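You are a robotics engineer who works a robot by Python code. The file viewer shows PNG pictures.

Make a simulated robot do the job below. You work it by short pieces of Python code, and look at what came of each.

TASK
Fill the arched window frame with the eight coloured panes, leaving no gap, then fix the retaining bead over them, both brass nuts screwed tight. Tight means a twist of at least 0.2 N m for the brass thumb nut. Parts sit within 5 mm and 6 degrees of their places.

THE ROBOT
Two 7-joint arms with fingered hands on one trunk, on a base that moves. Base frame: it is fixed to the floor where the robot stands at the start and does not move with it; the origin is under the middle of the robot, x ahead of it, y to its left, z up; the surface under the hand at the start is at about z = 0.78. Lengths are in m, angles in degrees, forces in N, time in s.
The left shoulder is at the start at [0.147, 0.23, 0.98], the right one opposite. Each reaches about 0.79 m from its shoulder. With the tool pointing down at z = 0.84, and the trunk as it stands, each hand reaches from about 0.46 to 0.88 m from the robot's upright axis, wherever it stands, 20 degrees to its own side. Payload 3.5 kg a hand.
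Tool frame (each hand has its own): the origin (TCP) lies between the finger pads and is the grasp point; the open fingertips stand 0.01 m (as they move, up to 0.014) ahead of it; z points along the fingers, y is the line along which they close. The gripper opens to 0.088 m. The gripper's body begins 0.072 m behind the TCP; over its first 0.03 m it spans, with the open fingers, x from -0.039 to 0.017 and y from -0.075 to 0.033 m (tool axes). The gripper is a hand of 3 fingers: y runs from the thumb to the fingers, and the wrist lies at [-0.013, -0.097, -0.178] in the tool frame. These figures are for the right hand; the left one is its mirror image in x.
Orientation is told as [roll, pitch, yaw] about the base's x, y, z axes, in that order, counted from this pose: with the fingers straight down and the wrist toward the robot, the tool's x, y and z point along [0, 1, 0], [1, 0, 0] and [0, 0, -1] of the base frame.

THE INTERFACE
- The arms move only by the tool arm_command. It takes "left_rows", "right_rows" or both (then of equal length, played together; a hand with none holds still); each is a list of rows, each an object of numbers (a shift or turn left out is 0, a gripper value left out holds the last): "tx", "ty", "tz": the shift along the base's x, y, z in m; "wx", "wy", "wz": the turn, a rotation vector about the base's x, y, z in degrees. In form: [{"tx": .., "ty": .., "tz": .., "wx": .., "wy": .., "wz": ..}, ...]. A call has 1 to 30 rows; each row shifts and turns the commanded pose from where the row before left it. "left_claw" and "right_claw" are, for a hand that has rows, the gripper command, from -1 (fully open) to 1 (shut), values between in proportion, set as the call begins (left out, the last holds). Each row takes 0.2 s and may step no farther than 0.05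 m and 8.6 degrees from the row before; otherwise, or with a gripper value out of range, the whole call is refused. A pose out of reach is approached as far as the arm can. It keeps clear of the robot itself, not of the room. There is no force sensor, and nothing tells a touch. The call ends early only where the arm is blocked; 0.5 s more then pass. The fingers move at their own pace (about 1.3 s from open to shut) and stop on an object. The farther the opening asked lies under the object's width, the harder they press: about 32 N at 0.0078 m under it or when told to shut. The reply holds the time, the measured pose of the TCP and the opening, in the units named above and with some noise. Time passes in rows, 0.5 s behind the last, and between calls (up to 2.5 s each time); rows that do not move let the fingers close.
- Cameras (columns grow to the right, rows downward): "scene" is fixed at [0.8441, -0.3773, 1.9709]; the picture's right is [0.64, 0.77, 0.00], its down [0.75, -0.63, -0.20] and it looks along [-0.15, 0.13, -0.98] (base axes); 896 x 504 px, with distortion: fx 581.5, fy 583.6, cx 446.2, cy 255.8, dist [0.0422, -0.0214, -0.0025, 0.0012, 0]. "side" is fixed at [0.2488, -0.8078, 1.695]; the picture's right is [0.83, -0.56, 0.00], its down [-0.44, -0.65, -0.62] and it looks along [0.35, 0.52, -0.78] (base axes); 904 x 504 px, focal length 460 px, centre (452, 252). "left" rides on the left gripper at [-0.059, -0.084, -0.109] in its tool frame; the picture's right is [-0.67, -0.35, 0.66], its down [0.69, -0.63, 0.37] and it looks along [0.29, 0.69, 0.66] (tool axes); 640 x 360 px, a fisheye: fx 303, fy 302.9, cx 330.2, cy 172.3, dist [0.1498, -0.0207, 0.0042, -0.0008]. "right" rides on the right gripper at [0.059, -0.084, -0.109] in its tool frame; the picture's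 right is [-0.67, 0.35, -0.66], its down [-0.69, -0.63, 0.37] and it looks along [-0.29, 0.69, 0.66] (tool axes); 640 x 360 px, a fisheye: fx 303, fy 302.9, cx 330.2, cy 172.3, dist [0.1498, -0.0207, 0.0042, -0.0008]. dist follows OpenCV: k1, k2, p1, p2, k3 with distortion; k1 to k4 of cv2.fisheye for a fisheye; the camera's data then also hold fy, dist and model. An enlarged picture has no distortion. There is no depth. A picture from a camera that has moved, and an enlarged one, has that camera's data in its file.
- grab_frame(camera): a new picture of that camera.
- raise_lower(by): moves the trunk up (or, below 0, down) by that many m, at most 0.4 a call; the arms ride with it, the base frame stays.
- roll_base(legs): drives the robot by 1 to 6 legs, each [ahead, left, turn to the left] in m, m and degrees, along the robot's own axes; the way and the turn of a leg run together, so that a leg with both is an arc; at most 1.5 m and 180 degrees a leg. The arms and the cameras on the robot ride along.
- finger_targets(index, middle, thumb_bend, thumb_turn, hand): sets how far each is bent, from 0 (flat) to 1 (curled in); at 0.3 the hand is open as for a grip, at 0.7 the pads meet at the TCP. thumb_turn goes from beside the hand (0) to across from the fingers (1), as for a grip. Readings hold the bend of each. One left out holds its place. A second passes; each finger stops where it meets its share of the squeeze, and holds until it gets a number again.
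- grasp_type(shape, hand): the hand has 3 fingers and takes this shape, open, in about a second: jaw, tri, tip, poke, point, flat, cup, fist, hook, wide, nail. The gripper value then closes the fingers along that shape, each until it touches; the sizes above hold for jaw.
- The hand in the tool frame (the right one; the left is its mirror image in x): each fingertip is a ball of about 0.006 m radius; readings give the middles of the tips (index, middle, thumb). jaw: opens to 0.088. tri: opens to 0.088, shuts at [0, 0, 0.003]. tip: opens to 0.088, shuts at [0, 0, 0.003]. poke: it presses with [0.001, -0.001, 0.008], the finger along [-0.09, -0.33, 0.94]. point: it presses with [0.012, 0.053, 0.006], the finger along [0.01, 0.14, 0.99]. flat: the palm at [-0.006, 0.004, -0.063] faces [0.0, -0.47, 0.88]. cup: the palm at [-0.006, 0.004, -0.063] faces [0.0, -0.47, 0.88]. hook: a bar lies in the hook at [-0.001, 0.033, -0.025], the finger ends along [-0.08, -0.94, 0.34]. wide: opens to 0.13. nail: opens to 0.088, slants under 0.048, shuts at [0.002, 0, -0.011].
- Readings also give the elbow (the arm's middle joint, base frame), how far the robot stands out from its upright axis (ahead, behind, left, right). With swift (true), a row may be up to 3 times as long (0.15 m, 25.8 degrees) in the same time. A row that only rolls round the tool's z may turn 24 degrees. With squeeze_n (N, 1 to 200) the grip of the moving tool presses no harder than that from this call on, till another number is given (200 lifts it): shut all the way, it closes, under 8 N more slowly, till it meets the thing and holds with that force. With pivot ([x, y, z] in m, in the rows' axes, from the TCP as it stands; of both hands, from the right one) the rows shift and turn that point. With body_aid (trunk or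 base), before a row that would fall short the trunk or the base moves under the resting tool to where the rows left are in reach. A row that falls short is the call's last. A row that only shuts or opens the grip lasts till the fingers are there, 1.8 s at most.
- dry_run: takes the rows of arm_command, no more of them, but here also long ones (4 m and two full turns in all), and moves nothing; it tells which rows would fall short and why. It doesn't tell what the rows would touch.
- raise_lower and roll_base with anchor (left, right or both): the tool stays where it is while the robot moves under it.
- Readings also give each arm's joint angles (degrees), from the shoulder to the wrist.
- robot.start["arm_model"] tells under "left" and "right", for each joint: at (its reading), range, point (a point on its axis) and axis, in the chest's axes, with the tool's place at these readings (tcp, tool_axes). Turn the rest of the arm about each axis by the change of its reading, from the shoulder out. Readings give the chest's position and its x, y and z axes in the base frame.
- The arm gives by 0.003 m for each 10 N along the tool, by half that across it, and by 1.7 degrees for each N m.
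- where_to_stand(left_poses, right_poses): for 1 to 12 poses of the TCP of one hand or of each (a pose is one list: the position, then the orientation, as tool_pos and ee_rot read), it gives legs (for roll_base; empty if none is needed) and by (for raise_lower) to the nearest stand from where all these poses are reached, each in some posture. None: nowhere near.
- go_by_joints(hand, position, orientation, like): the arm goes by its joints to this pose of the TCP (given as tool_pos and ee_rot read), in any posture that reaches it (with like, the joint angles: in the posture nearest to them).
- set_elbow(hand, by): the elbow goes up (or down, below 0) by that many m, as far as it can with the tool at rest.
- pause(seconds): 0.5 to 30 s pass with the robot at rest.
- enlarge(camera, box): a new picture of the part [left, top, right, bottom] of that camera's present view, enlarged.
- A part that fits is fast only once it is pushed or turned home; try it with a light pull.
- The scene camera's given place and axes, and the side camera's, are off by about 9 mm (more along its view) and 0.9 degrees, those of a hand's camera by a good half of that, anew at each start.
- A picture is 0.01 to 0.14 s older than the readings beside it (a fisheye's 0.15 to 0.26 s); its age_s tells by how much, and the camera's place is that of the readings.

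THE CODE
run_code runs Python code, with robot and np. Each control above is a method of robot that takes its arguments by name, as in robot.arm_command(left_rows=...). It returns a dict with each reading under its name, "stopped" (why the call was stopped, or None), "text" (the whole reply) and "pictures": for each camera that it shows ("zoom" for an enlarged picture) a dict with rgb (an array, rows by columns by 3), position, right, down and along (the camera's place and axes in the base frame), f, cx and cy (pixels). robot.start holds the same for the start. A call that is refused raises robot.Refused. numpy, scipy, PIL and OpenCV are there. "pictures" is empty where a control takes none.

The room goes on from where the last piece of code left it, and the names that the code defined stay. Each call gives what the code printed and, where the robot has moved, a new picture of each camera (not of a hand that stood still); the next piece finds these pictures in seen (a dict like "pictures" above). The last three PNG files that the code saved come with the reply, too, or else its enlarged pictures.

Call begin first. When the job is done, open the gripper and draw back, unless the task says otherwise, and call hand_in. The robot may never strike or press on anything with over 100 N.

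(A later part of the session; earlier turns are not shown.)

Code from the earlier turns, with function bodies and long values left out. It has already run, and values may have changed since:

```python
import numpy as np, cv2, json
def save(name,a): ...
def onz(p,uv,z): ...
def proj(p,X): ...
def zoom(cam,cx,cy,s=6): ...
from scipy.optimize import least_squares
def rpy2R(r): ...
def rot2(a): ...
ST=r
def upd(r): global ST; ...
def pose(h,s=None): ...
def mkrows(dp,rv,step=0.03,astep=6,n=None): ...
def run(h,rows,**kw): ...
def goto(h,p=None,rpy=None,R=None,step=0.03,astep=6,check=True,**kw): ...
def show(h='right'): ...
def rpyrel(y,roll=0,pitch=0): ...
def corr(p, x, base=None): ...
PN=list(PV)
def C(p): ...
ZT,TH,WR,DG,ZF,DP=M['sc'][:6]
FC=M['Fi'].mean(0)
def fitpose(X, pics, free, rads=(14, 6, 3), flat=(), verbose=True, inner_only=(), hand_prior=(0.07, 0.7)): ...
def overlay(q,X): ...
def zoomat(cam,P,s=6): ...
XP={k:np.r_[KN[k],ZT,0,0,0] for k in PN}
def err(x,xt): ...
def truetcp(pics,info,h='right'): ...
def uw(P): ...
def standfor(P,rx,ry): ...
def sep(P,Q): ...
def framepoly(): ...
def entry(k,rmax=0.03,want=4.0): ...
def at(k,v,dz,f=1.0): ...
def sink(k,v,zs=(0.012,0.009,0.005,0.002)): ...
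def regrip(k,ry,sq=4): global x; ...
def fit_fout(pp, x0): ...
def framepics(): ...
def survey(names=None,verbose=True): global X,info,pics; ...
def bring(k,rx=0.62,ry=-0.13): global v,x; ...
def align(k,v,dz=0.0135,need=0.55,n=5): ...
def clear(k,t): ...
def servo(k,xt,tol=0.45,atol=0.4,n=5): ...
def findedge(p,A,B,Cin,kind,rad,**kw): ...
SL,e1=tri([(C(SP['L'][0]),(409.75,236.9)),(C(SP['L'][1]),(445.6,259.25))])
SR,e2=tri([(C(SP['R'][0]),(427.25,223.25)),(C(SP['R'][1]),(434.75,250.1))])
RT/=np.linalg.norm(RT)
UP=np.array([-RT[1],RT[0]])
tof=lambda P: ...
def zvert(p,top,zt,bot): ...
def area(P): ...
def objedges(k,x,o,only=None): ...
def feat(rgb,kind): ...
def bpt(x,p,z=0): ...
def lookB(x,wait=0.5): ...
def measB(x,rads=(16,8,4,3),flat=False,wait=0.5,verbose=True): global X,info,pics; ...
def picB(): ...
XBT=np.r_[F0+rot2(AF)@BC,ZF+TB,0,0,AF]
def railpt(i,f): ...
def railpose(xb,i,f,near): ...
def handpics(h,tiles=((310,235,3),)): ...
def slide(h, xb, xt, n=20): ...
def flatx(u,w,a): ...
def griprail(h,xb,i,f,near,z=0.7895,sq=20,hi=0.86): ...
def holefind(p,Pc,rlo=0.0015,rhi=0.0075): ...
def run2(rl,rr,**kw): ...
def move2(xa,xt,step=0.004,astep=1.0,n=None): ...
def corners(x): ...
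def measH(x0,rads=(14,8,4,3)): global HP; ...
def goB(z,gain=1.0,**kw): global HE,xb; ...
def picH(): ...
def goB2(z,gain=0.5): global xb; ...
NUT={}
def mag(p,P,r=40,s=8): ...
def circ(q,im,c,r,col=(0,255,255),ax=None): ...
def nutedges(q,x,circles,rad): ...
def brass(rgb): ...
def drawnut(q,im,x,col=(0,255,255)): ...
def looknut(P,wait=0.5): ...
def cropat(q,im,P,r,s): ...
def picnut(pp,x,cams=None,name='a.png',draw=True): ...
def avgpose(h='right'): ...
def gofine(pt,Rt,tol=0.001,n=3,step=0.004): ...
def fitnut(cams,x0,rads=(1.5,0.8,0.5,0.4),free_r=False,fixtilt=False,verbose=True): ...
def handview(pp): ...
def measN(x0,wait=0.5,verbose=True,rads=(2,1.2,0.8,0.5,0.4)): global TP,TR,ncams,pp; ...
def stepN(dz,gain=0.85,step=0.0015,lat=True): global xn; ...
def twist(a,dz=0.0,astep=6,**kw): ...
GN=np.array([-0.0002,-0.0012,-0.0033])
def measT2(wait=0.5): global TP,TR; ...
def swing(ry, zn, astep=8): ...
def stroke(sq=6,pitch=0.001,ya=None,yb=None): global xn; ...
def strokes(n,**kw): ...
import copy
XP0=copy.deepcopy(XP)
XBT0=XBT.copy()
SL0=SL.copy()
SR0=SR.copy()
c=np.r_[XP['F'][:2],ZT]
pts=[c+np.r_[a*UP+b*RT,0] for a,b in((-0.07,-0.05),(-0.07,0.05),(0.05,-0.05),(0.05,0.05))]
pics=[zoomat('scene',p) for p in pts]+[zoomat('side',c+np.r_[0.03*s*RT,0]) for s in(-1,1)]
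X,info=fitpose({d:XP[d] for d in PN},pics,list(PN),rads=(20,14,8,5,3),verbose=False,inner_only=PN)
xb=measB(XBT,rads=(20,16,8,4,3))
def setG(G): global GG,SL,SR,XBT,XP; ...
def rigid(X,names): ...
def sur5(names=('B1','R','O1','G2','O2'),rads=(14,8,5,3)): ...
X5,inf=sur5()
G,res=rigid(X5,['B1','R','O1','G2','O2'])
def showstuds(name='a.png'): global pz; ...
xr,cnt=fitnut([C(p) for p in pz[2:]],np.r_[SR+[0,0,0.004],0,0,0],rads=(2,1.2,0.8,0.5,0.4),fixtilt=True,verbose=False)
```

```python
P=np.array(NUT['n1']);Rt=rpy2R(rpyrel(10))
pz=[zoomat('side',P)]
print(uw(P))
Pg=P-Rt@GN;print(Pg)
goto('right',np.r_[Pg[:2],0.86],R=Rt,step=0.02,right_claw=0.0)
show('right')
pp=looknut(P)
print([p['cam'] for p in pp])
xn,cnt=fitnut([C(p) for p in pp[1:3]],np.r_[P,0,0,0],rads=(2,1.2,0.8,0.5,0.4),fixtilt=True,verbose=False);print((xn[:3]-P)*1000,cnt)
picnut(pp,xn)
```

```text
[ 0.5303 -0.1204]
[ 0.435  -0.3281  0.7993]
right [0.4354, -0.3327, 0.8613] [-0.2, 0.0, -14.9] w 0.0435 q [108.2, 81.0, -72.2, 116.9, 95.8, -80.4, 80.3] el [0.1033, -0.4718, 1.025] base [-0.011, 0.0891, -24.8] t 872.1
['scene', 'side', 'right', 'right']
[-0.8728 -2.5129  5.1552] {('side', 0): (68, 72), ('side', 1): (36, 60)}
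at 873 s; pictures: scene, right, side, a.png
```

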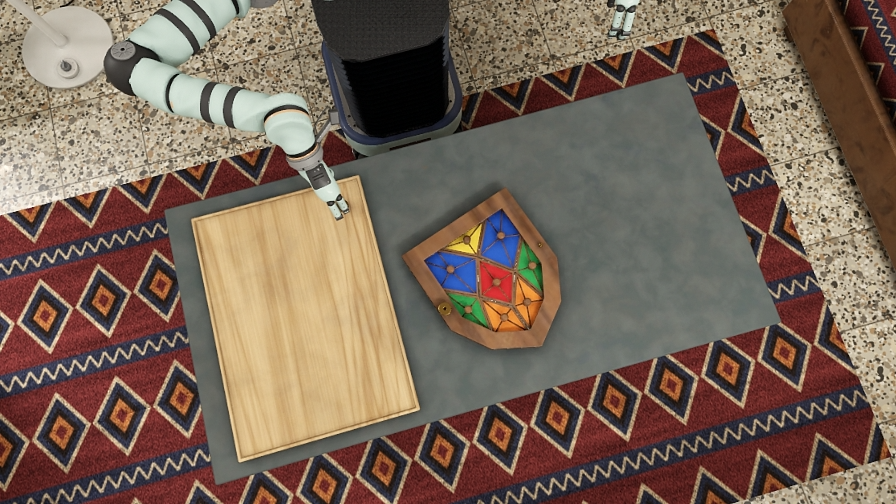

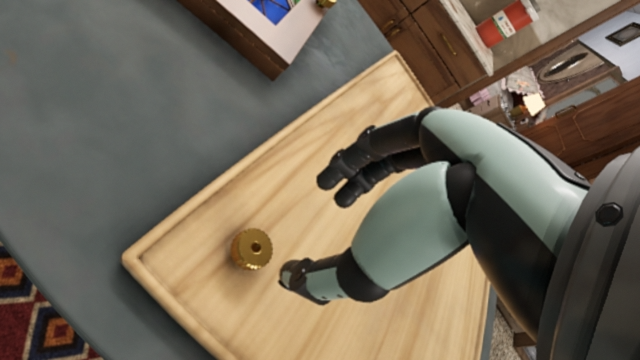

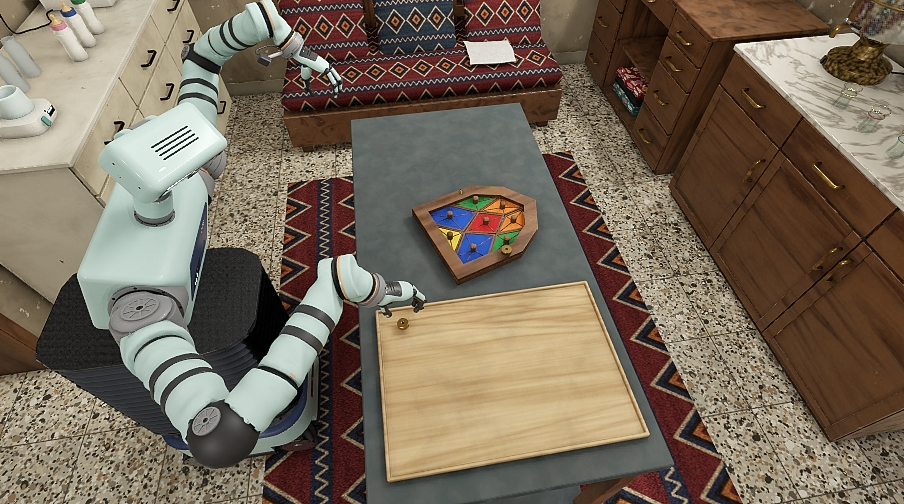

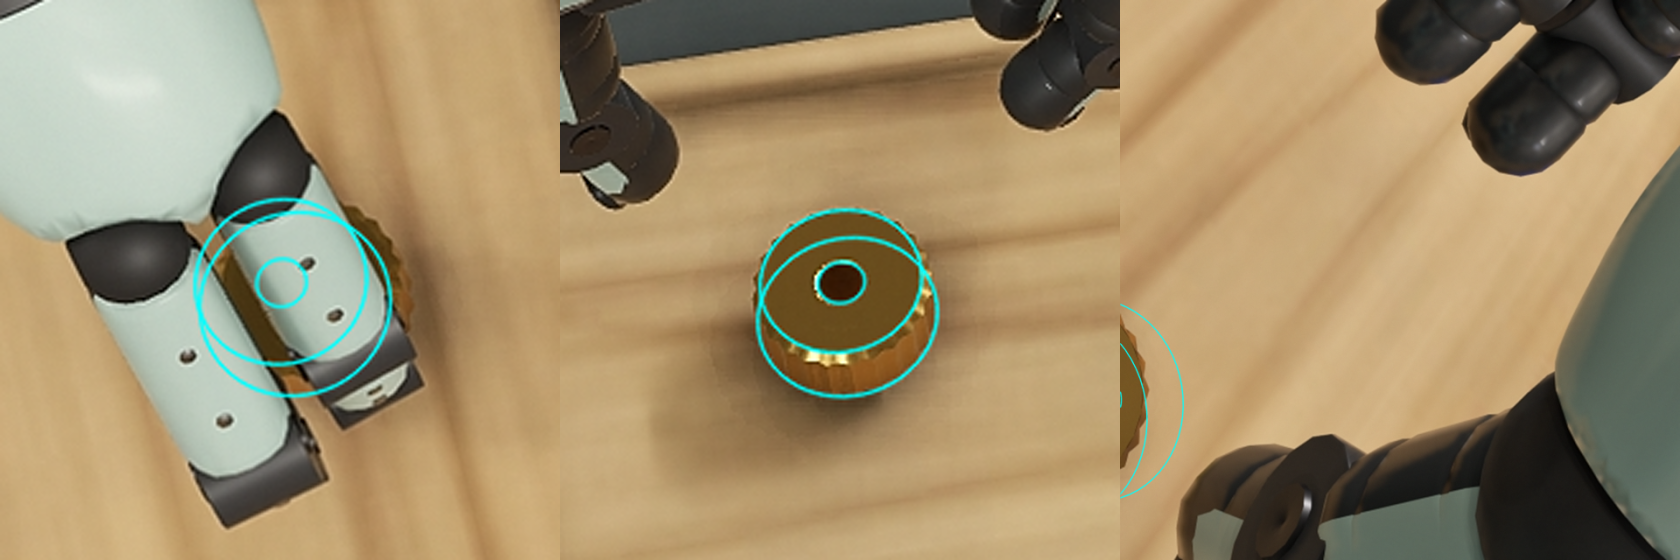

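```python
Pg=np.r_[P[:2]-(Rt@GN)[:2],0.8003]
print(gofine(Pg+[0,0,0.025],Rt,step=0.008))
print(gofine(Pg,Rt,step=0.004))
run('right',[dict(tx=0)]*4,right_claw=1,squeeze_n=5);show('right');print(ST['right_fingertips'])
run('right',mkrows([0,0,0.03],[0,0,0],0.005));show('right');print(ST['right_fingertips'])
TP,TR=avgpose()
Pn=TP+TR@GN
pp=looknut(Pn)
xn,cnt=fitnut([C(p) for p in pp[1:3]],np.r_[Pn,0,0,0],rads=(2,1.2,0.8,0.5,0.4),fixtilt=False,verbose=False);print(np.round(TR.T@(xn[:3]-TP)*1000,1),xn[3:],cnt)
picnut(pp,xn)
```

```text
[-0.0019 -0.0001 -0.0001]
[ 0.0007  0.0007 -0.0004]
right [0.4358, -0.3278, 0.8006] [0.3, -0.1, -14.9] w 0.0202 q [100.5, 79.3, -73.8, 119.1, 84.5, -74.7, 83.5] el [0.1113, -0.4738, 0.9998] base [-0.011, 0.0891, -24.8] t 879.5
[[0.0074, 0.0148, 0.0029], [-0.0073, 0.0145, 0.0032], [0.0007, -0.0178, 0.002]]
right [0.4372, -0.3264, 0.8293] [0.3, -0.1, -14.9] w 0.0186 q [103.8, 80.1, -72.4, 118.5, 90.0, -77.7, 82.4] el [0.1083, -0.4728, 1.0115] base [-0.011, 0.0891, -24.8] t 881.2
[[0.0083, 0.0154, 0.0033], [-0.0076, 0.0144, 0.0039], [0.0005, -0.0166, 0.0031]]
[-0.4 -2.  -3.1] [3.2186 0.5761 0.    ] {('side', 0): (66, 72), ('side', 1): (29, 59), ('right', 0): (61, 71), ('right', 1): (22, 38)}
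at 882 s; pictures: scene, right, side, a.png
```

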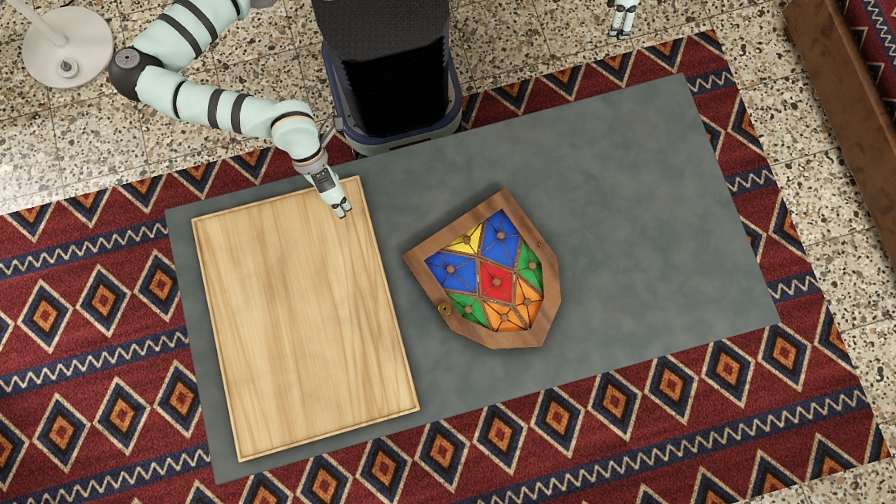

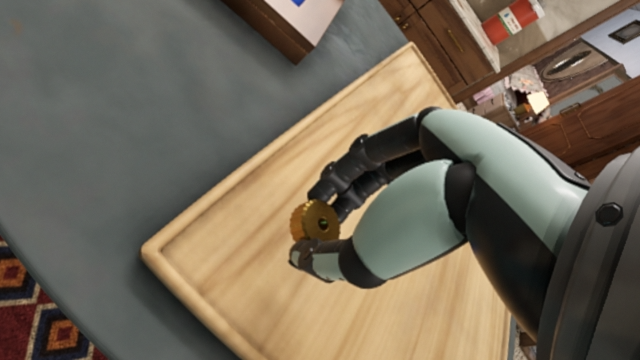

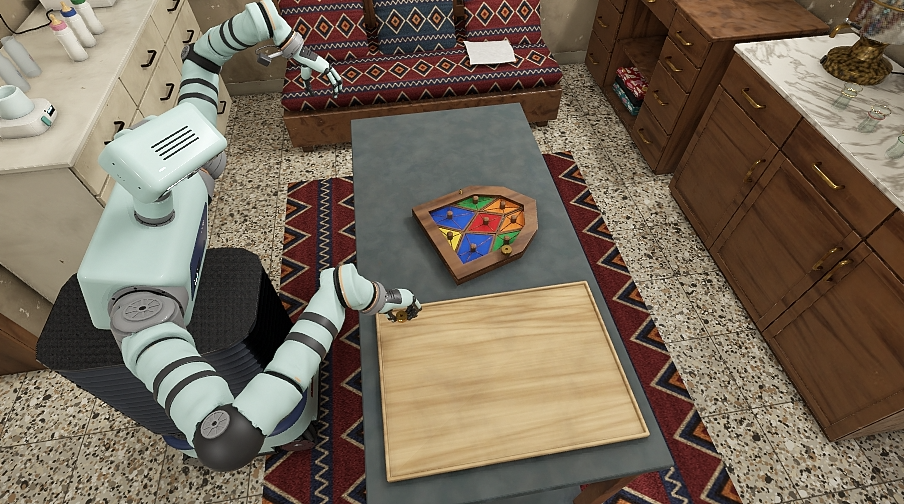

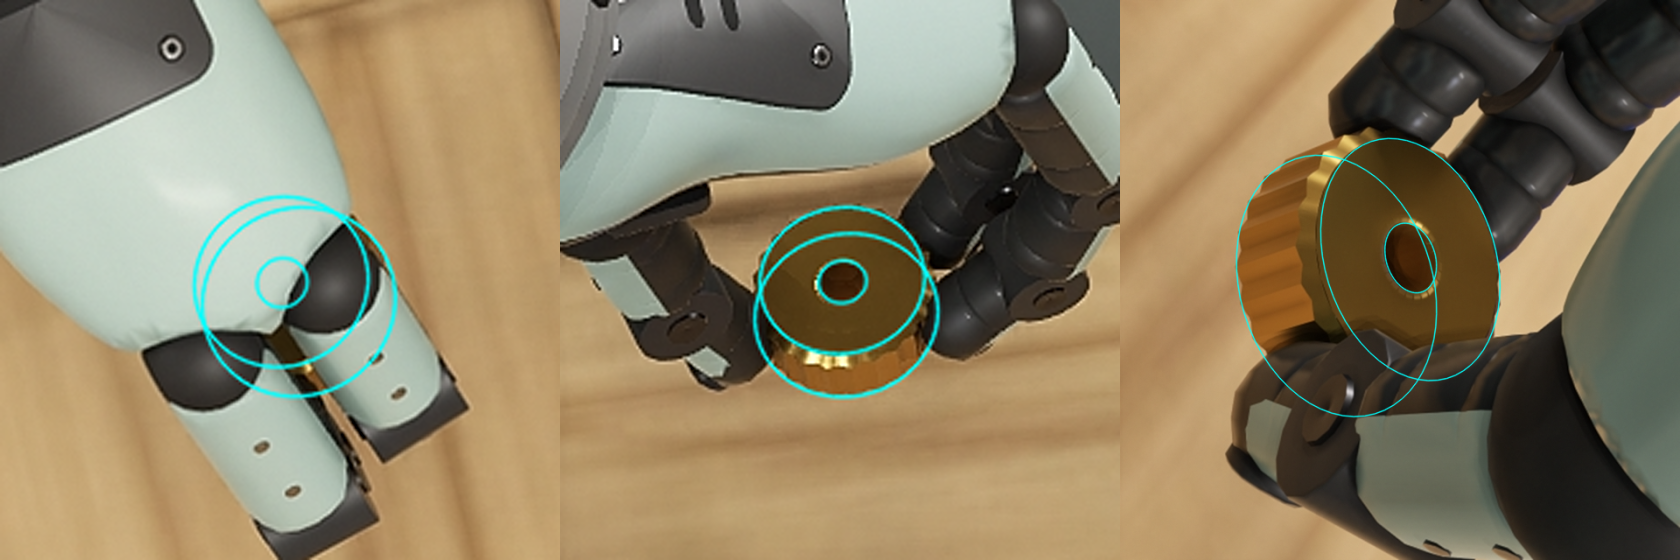

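```python
p,R=pose('right')
goto('right',np.r_[p[:2],0.89],R=R,step=0.015)
q=C(seen['scene']|{'cam':'scene'}) if 'cam' not in seen['scene'] else C(seen['scene'])
for z in (0.0,0.3):
    print([np.round(uw(x),3) for x in onz(q,np.array([[788,15.],[895,190.]]),z)])
print(uw(SL),uw(np.r_[ST['robot x, y, heading'][:2],0]))
print({k:v for k,v in ST.items() if 'stand' in k or 'out' in k})
```

```text
[array([-0.003,  1.551]), array([0.722, 1.651])]
[array([0.139, 1.315]), array([0.753, 1.4  ])]
[0.7225 0.2505] [-0.0467  0.0768]
{"right joints allow a turn about the tool's z of": [100.0, -100.0], 'stands out': [0.628, 0.259, 0.594, 0.526]}
at 883 s; pictures: scene, right, side
```

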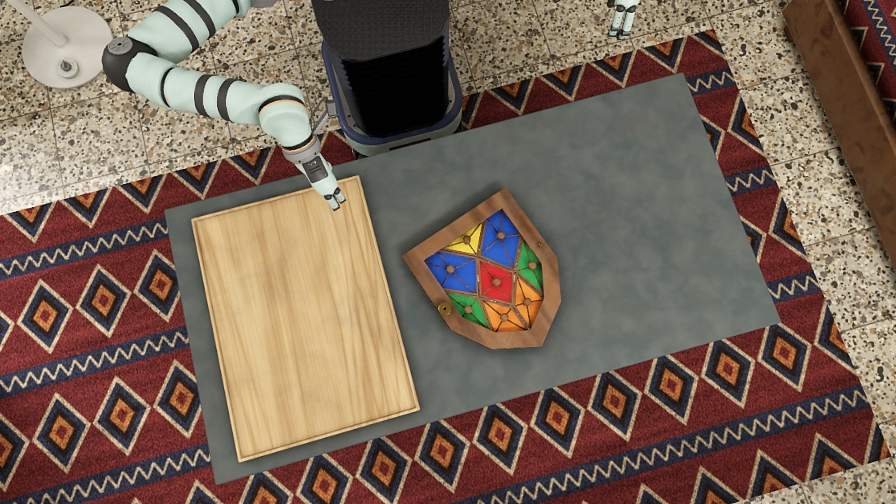

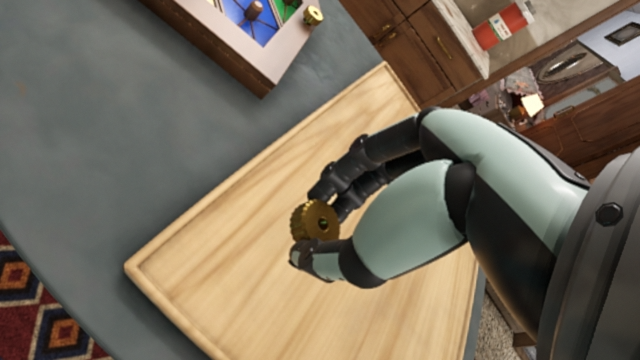

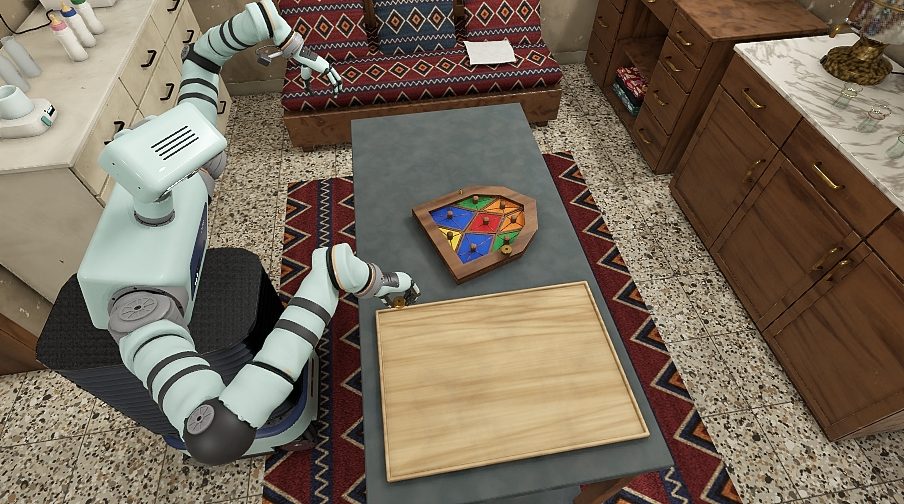

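```python
STD=SL.copy()
standfor(STD,0.62,-0.17);show('right')
Rt=rpy2R(rpyrel(10));pt=STD+[0,0,0.026]-Rt@GN
goto('right',np.r_[pt[:2],0.885],R=Rt,step=0.02)
print(gofine(pt,Rt,step=0.008))
TP,TR=avgpose()
xn=measN(np.r_[TP+TR@GN,0,0,0],rads=(3,2,1.2,0.8,0.5,0.4))
picnut(pp,xn,ncams)
```

```text
right [0.7116, -0.0744, 0.89] [-0.2, 0.2, -14.6] w 0.0186 q [110.8, 81.0, -69.8, 115.7, 101.3, -84.7, 80.0] el [0.3839, -0.2164, 1.0345] base [0.2628, 0.3411, -24.1] t 886.8
[-0.0004  0.0009  0.0007]
nut-stud [ 0.13  1.04 26.34] in tool [ 0.1 -0.6 -2.8] {('side', 0): (65, 72), ('side', 1): (35, 60), ('right', 0): (24, 61), ('right', 1): (15, 46)} V [-0.  -0.  -0.  -0.4  0.4 -0.5]
at 891 s; pictures: scene, right, left, side, a.png
```

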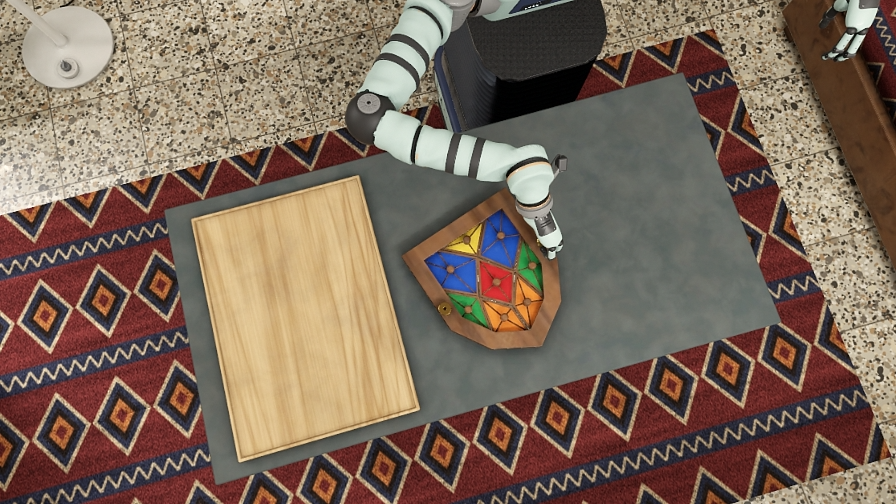

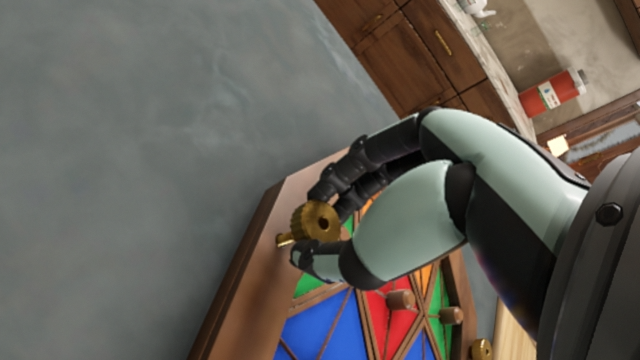

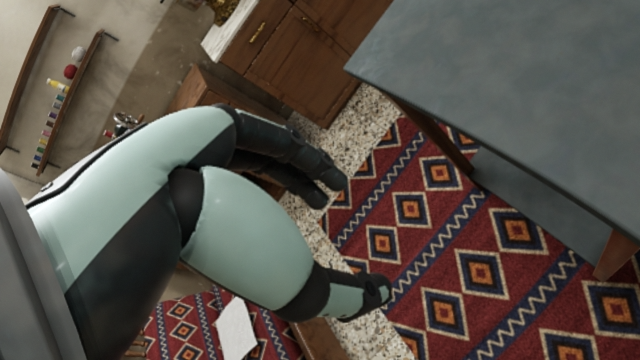

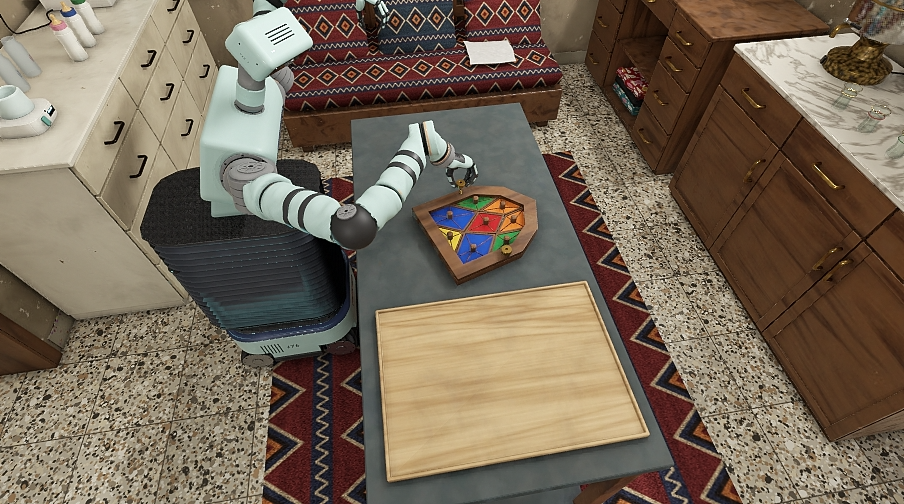

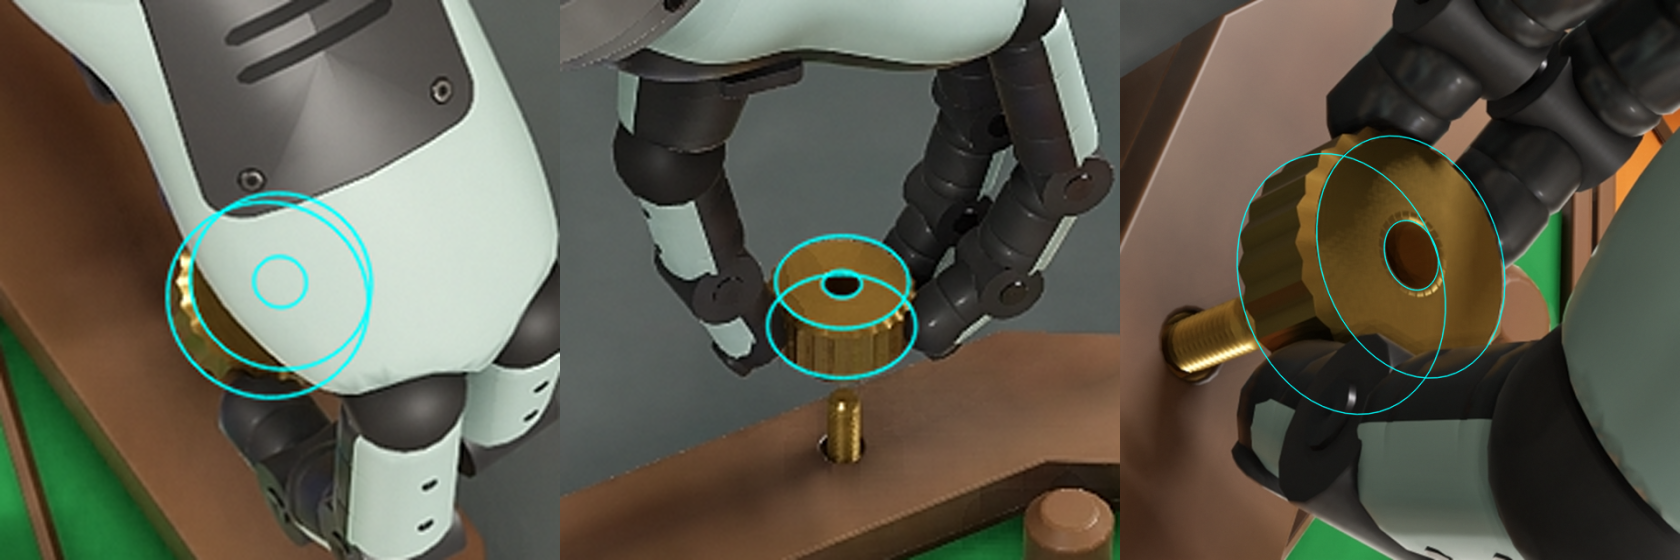

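```python
def hwins():
    # zoom windows of the hand camera that contain the window pieces
    return [zoom('right',230,190,2),zoom('right',150,200,2),zoom('right',370,275,2),zoom('right',230,275,2)]
def handview(pp,bead=True):
    hp=[p for p in pp if p['cam']=='right']
    Xs={d:XP[d] for d in PN}
    if bead: Xs['BD']=XBN
    X_,inf=fitpose(Xs,hp,[],rads=(10,5,3),verbose=False,inner_only=PN)
    return inf
XBN=xb.copy()
upd(robot.pause(seconds=0.5))
ph=hwins()
for b in (False,True):
    try:
        inf=handview(ph,b);print(b,np.round(inf['V']['right'],2),inf['n'])
    except Exception as e: print(b,repr(e))
V=inf['V']['right']
q=corr(C(ph[2]),V);q2=corr(C(ph[3]),V)
Xs={d:XP[d] for d in PN};Xs['BD']=XBN
o=[overlay(x,Xs) for x in (q,q2)]
save('a.png',np.vstack(o))
p6=zoom('right',290,235,6);q6=corr(C(p6),V);im=p6['rgb'].copy()
a=np.linspace(0,2*np.pi,36,endpoint=False)
for z in (0.8074,0.814,0.821):
    for v in proj(q6,np.r_[STD[:2],z]+0.003*np.c_[np.cos(a),np.sin(a),0*a]): cv2.circle(im,(int(round(v[0])),int(round(v[1]))),1,(255,0,255),-1)
save('b.png',im)
```

```text
False [-0.01 -0.12  0.05 -0.12  0.35 -0.76] {}
True [-0.03 -0.29  0.17  1.    0.42 -0.22] {}
at 891 s; pictures: scene, side, a.png, b.png
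```

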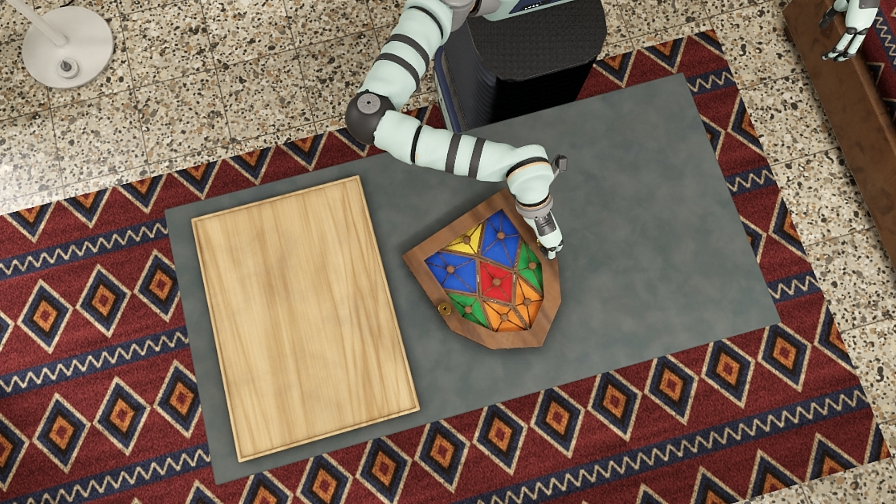

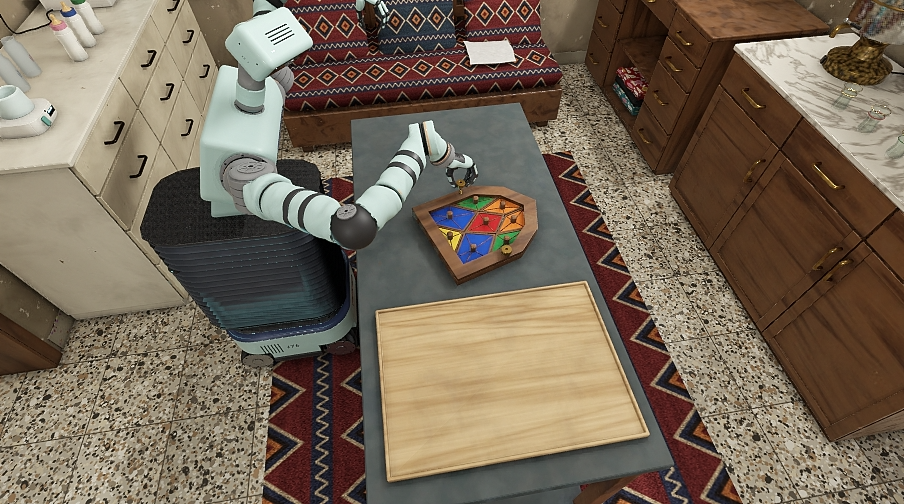

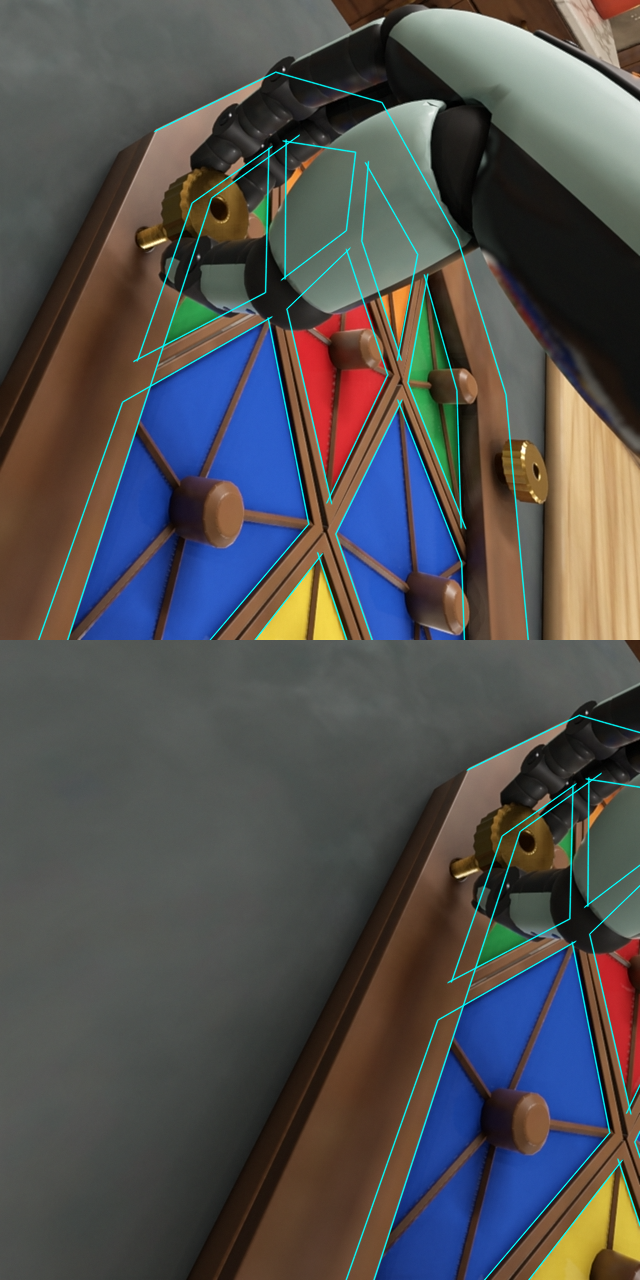

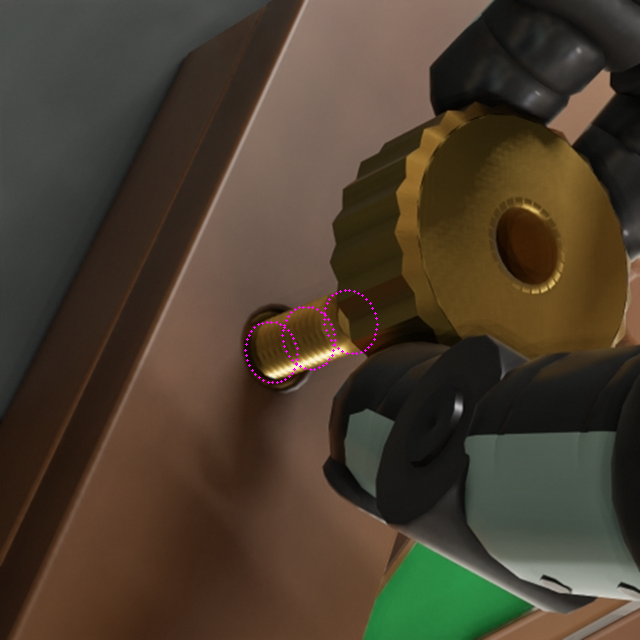

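```python
def measT2(wait=0.5):
    global TP,TR
    upd(robot.pause(seconds=wait));ph=[zoom('right',230,190,2),zoom('right',150,200,2),zoom('right',370,275,2)]
    inf=handview(ph)
    if inf is None or np.abs(inf['V']['right'][3:]).max()>2.5: TP,TR=avgpose();print('  (readings)')
    else: TP,TR=truetcp(ph,inf)
    return TP,TR
def measN(x0,wait=0.5,verbose=True,rads=(2,1.2,0.8,0.5,0.4)):
    global pp,ncams,TP,TR
    pp=looknut(x0[:3],wait)+[zoom('right',150,200,2),zoom('right',370,275,2)]
    inf=handview(pp[3:]);V=inf['V']['right'] if inf else np.zeros(6)
    ncams=[C(p) if p['cam']!='right' else corr(C(p),V) for p in pp]
    TP,TR=truetcp(pp,dict(V={'right':V}))
    x0=np.array(x0,float);x0[3:]=0
    x,cnt=fitnut(ncams[1:3],x0,rads=rads,fixtilt=True,verbose=False)
    if verbose: print('nut-stud',np.round((x[:3]-STD)*1000,2),'in tool',np.round(TR.T@(x[:3]-TP)*1000,1),list(cnt.values()),'V',np.round(V,1))
    return x
xn=measN(xn);xn=measN(xn)
x2,cnt=fitnut(ncams[1:3],xn,rads=(1,0.8,0.5,0.4),fixtilt=False,verbose=False);print((x2[:3]-STD)*1000,x2[3:])
stepN(0.021);stepN(0.019)
picnut(pp,xn,ncams)
```

```text
nut-stud [-0.18  0.64 26.78] in tool [ 0.2 -1.2 -3.1] [(63, 72), (37, 61), (10, 53), (16, 44)] V [-0.  -0.2  0.2  0.9  0.4 -0.1]
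nut-stud [-0.18  0.63 26.79] in tool [ 0.2 -1.2 -3.1] [(64, 72), (35, 60), (10, 55), (14, 47)] V [-0.  -0.3  0.2  0.9  0.5 -0.1]
[-0.1165  0.6356 26.8064] [0.1849 1.7604 0.    ]
nut-stud [ 0.62 -0.28 21.08] in tool [ 0.1 -1.2 -3.2] [(58, 72), (31, 62), (10, 53), (17, 45)] V [ 0.  -0.2  0.2  1.9 -1.1 -0.1]
nut-stud [-1.28 -0.08 18.42] in tool [ 0.1 -1.1 -3.2] [(60, 70), (26, 59), (17, 61), (12, 44)] V [-0.  -0.2  0.3  1.  -0.4 -0.1]
at 895 s; pictures: scene, right, side, a.png
```

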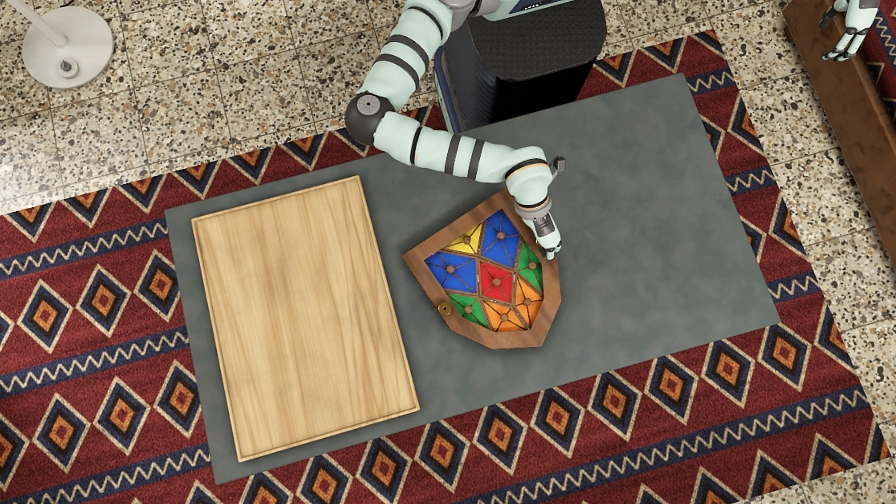

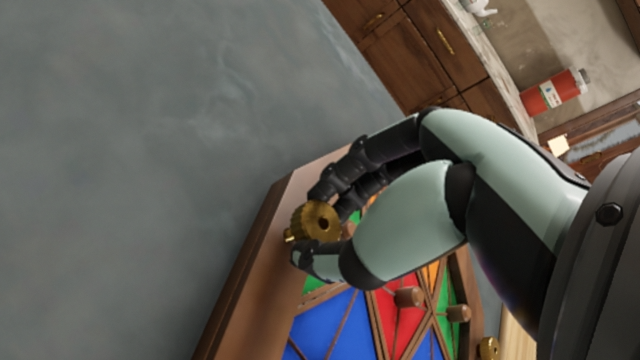

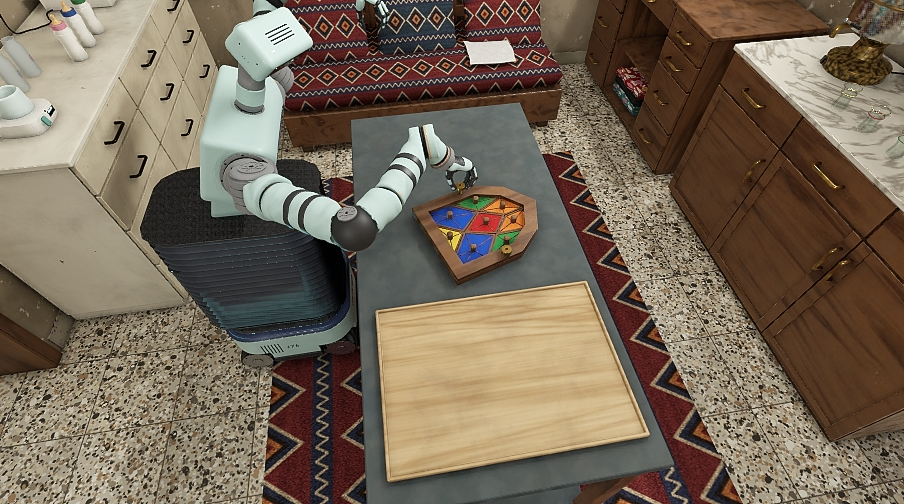

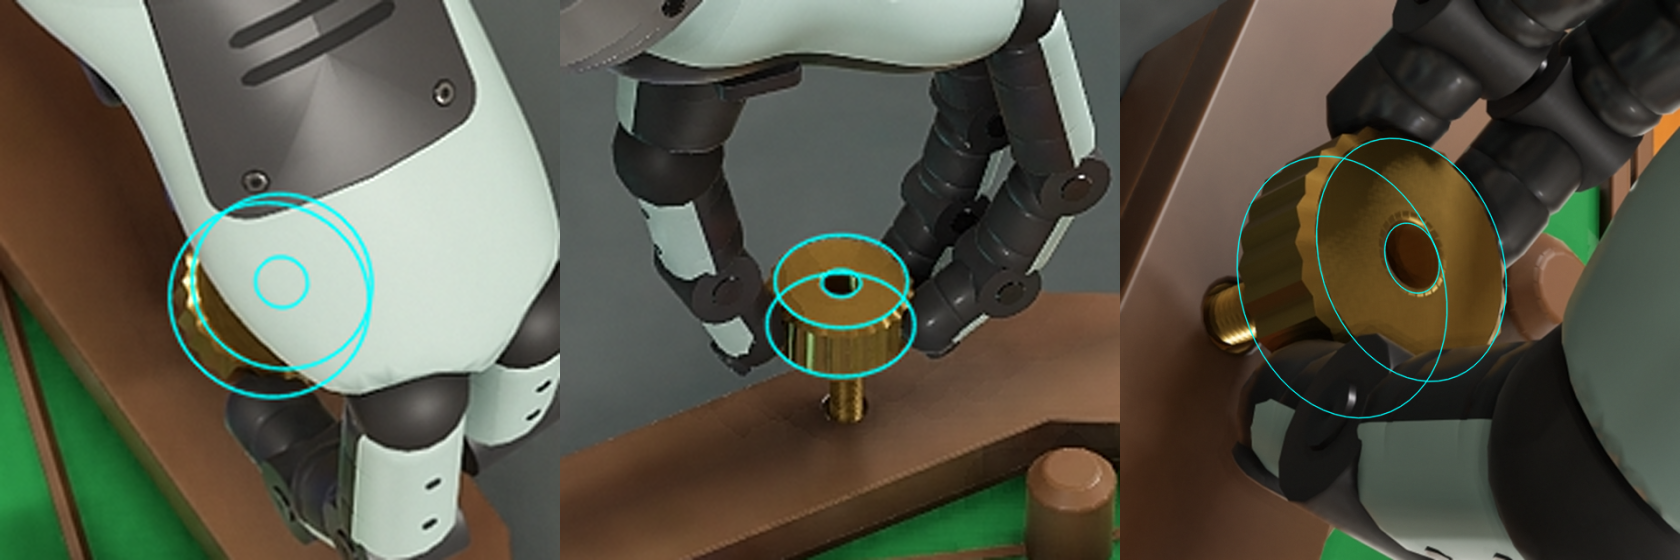

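```python
for i in range(4):
    e=stepN(0.0182,gain=0.7)
    if np.hypot(*e[:2])<0.6:break
for dz in (0.0165,0.015,0.0135,0.012,0.0105):
    e=stepN(dz,gain=0.7)
    zt=(TR.T@(xn[:3]-TP))[2]*1000
    if zt<-3.9 or np.hypot(*e[:2])>1.6: print('check');break
picnut(pp,xn,ncams)
```

```text
nut-stud [-0.11  0.5  18.28] in tool [ 0.2 -1.  -3.3] [(60, 70), (30, 62), (19, 67), (16, 44)] V [-0.1 -0.3  0.2  1.5  0.6  0.3]
nut-stud [ 0.95 -0.4  16.54] in tool [ 0.2 -1.1 -3.1] [(62, 70), (29, 59), (12, 59), (23, 47)] V [-0.1 -0.3  0.2  0.4 -0.2 -0.9]
nut-stud [ 0.67 -0.01 15.15] in tool [ 0.2 -1.2 -3.2] [(61, 70), (28, 59), (11, 59), (21, 47)] V [-0.  -0.3  0.2  1.9 -0.3  0.3]
nut-stud [ 0.14  0.3  12.96] in tool [ 0.2 -1.3 -3.2] [(53, 72), (35, 60), (12, 55), (21, 48)] V [-0.1 -0.2  0.2  1.1 -0.2 -0.5]
nut-stud [-0.13 -0.44 11.31] in tool [ 0.1 -0.9 -2.8] [(64, 72), (30, 62), (12, 56), (20, 46)] V [-0.  -0.2  0.2  1.6  0.   0.7]
nut-stud [-0.08 -0.78 10.97] in tool [ 0.1 -1.1 -2.9] [(58, 72), (36, 64), (11, 50), (25, 46)] V [-0.1 -0.2  0.2  1.5  0.1 -0.2]
at 901 s; pictures: scene, right, side, a.png
```

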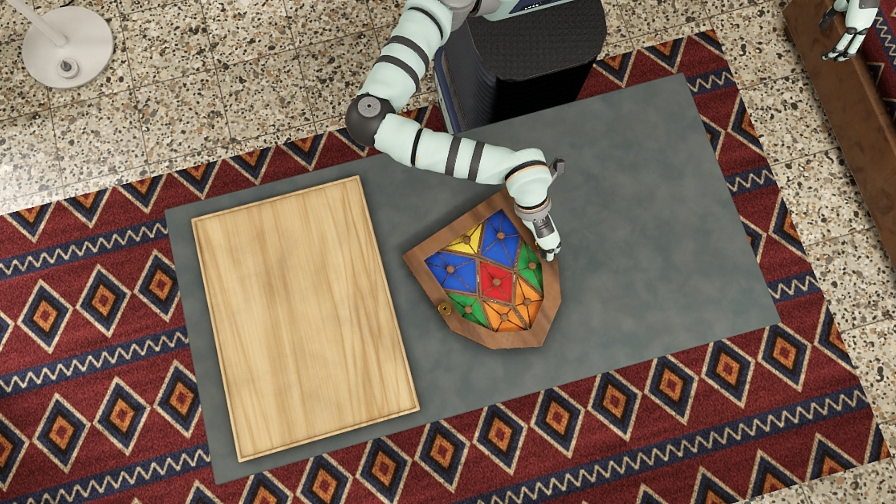

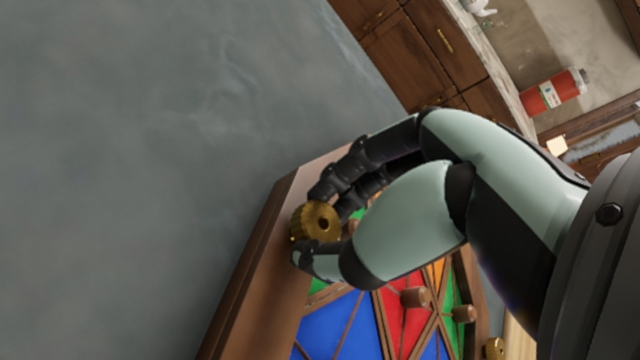

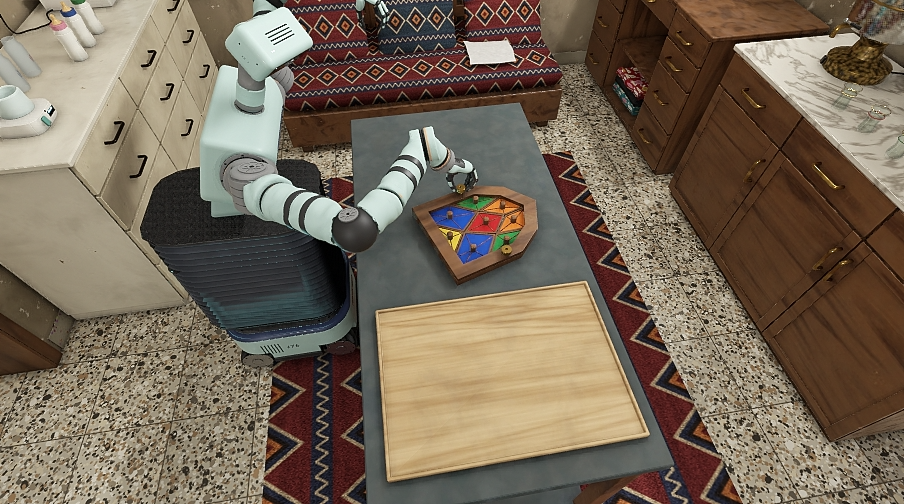

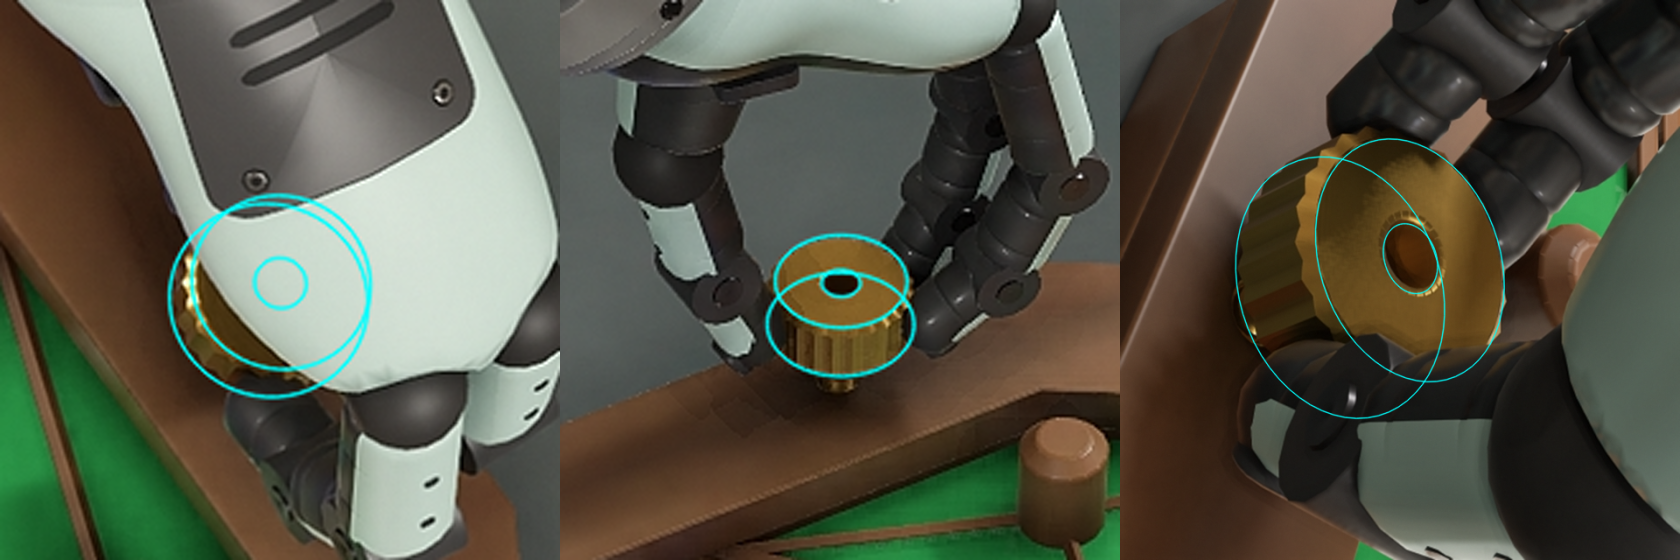

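```python
for dz in (0.0095,0.0085,0.0078):
    e=stepN(dz,gain=0.7)
    zt=(TR.T@(xn[:3]-TP))[2]*1000
    if zt<-3.9 or np.hypot(*e[:2])>1.6: print('check');break
picnut(pp,xn,ncams)
```

```text
nut-stud [-0.12  0.26 10.07] in tool [-0.  -0.9 -3.3] [(61, 72), (32, 56), (20, 54), (15, 45)] V [-0.  -0.2  0.2  0.3 -1.6 -0. ]
nut-stud [-0.01 -0.33  8.66] in tool [-0.2 -0.7 -3.2] [(63, 72), (21, 60), (12, 55), (32, 51)] V [-0.1 -0.2  0.2  0.8 -0.1 -0.8]
nut-stud [-0.04 -0.35  8.65] in tool [-0.1 -1.1 -3.2] [(62, 72), (23, 58), (11, 50), (29, 48)] V [-0.1 -0.2  0.2  0.8 -0.1 -0.7]
at 904 s; pictures: scene, side, a.png
```

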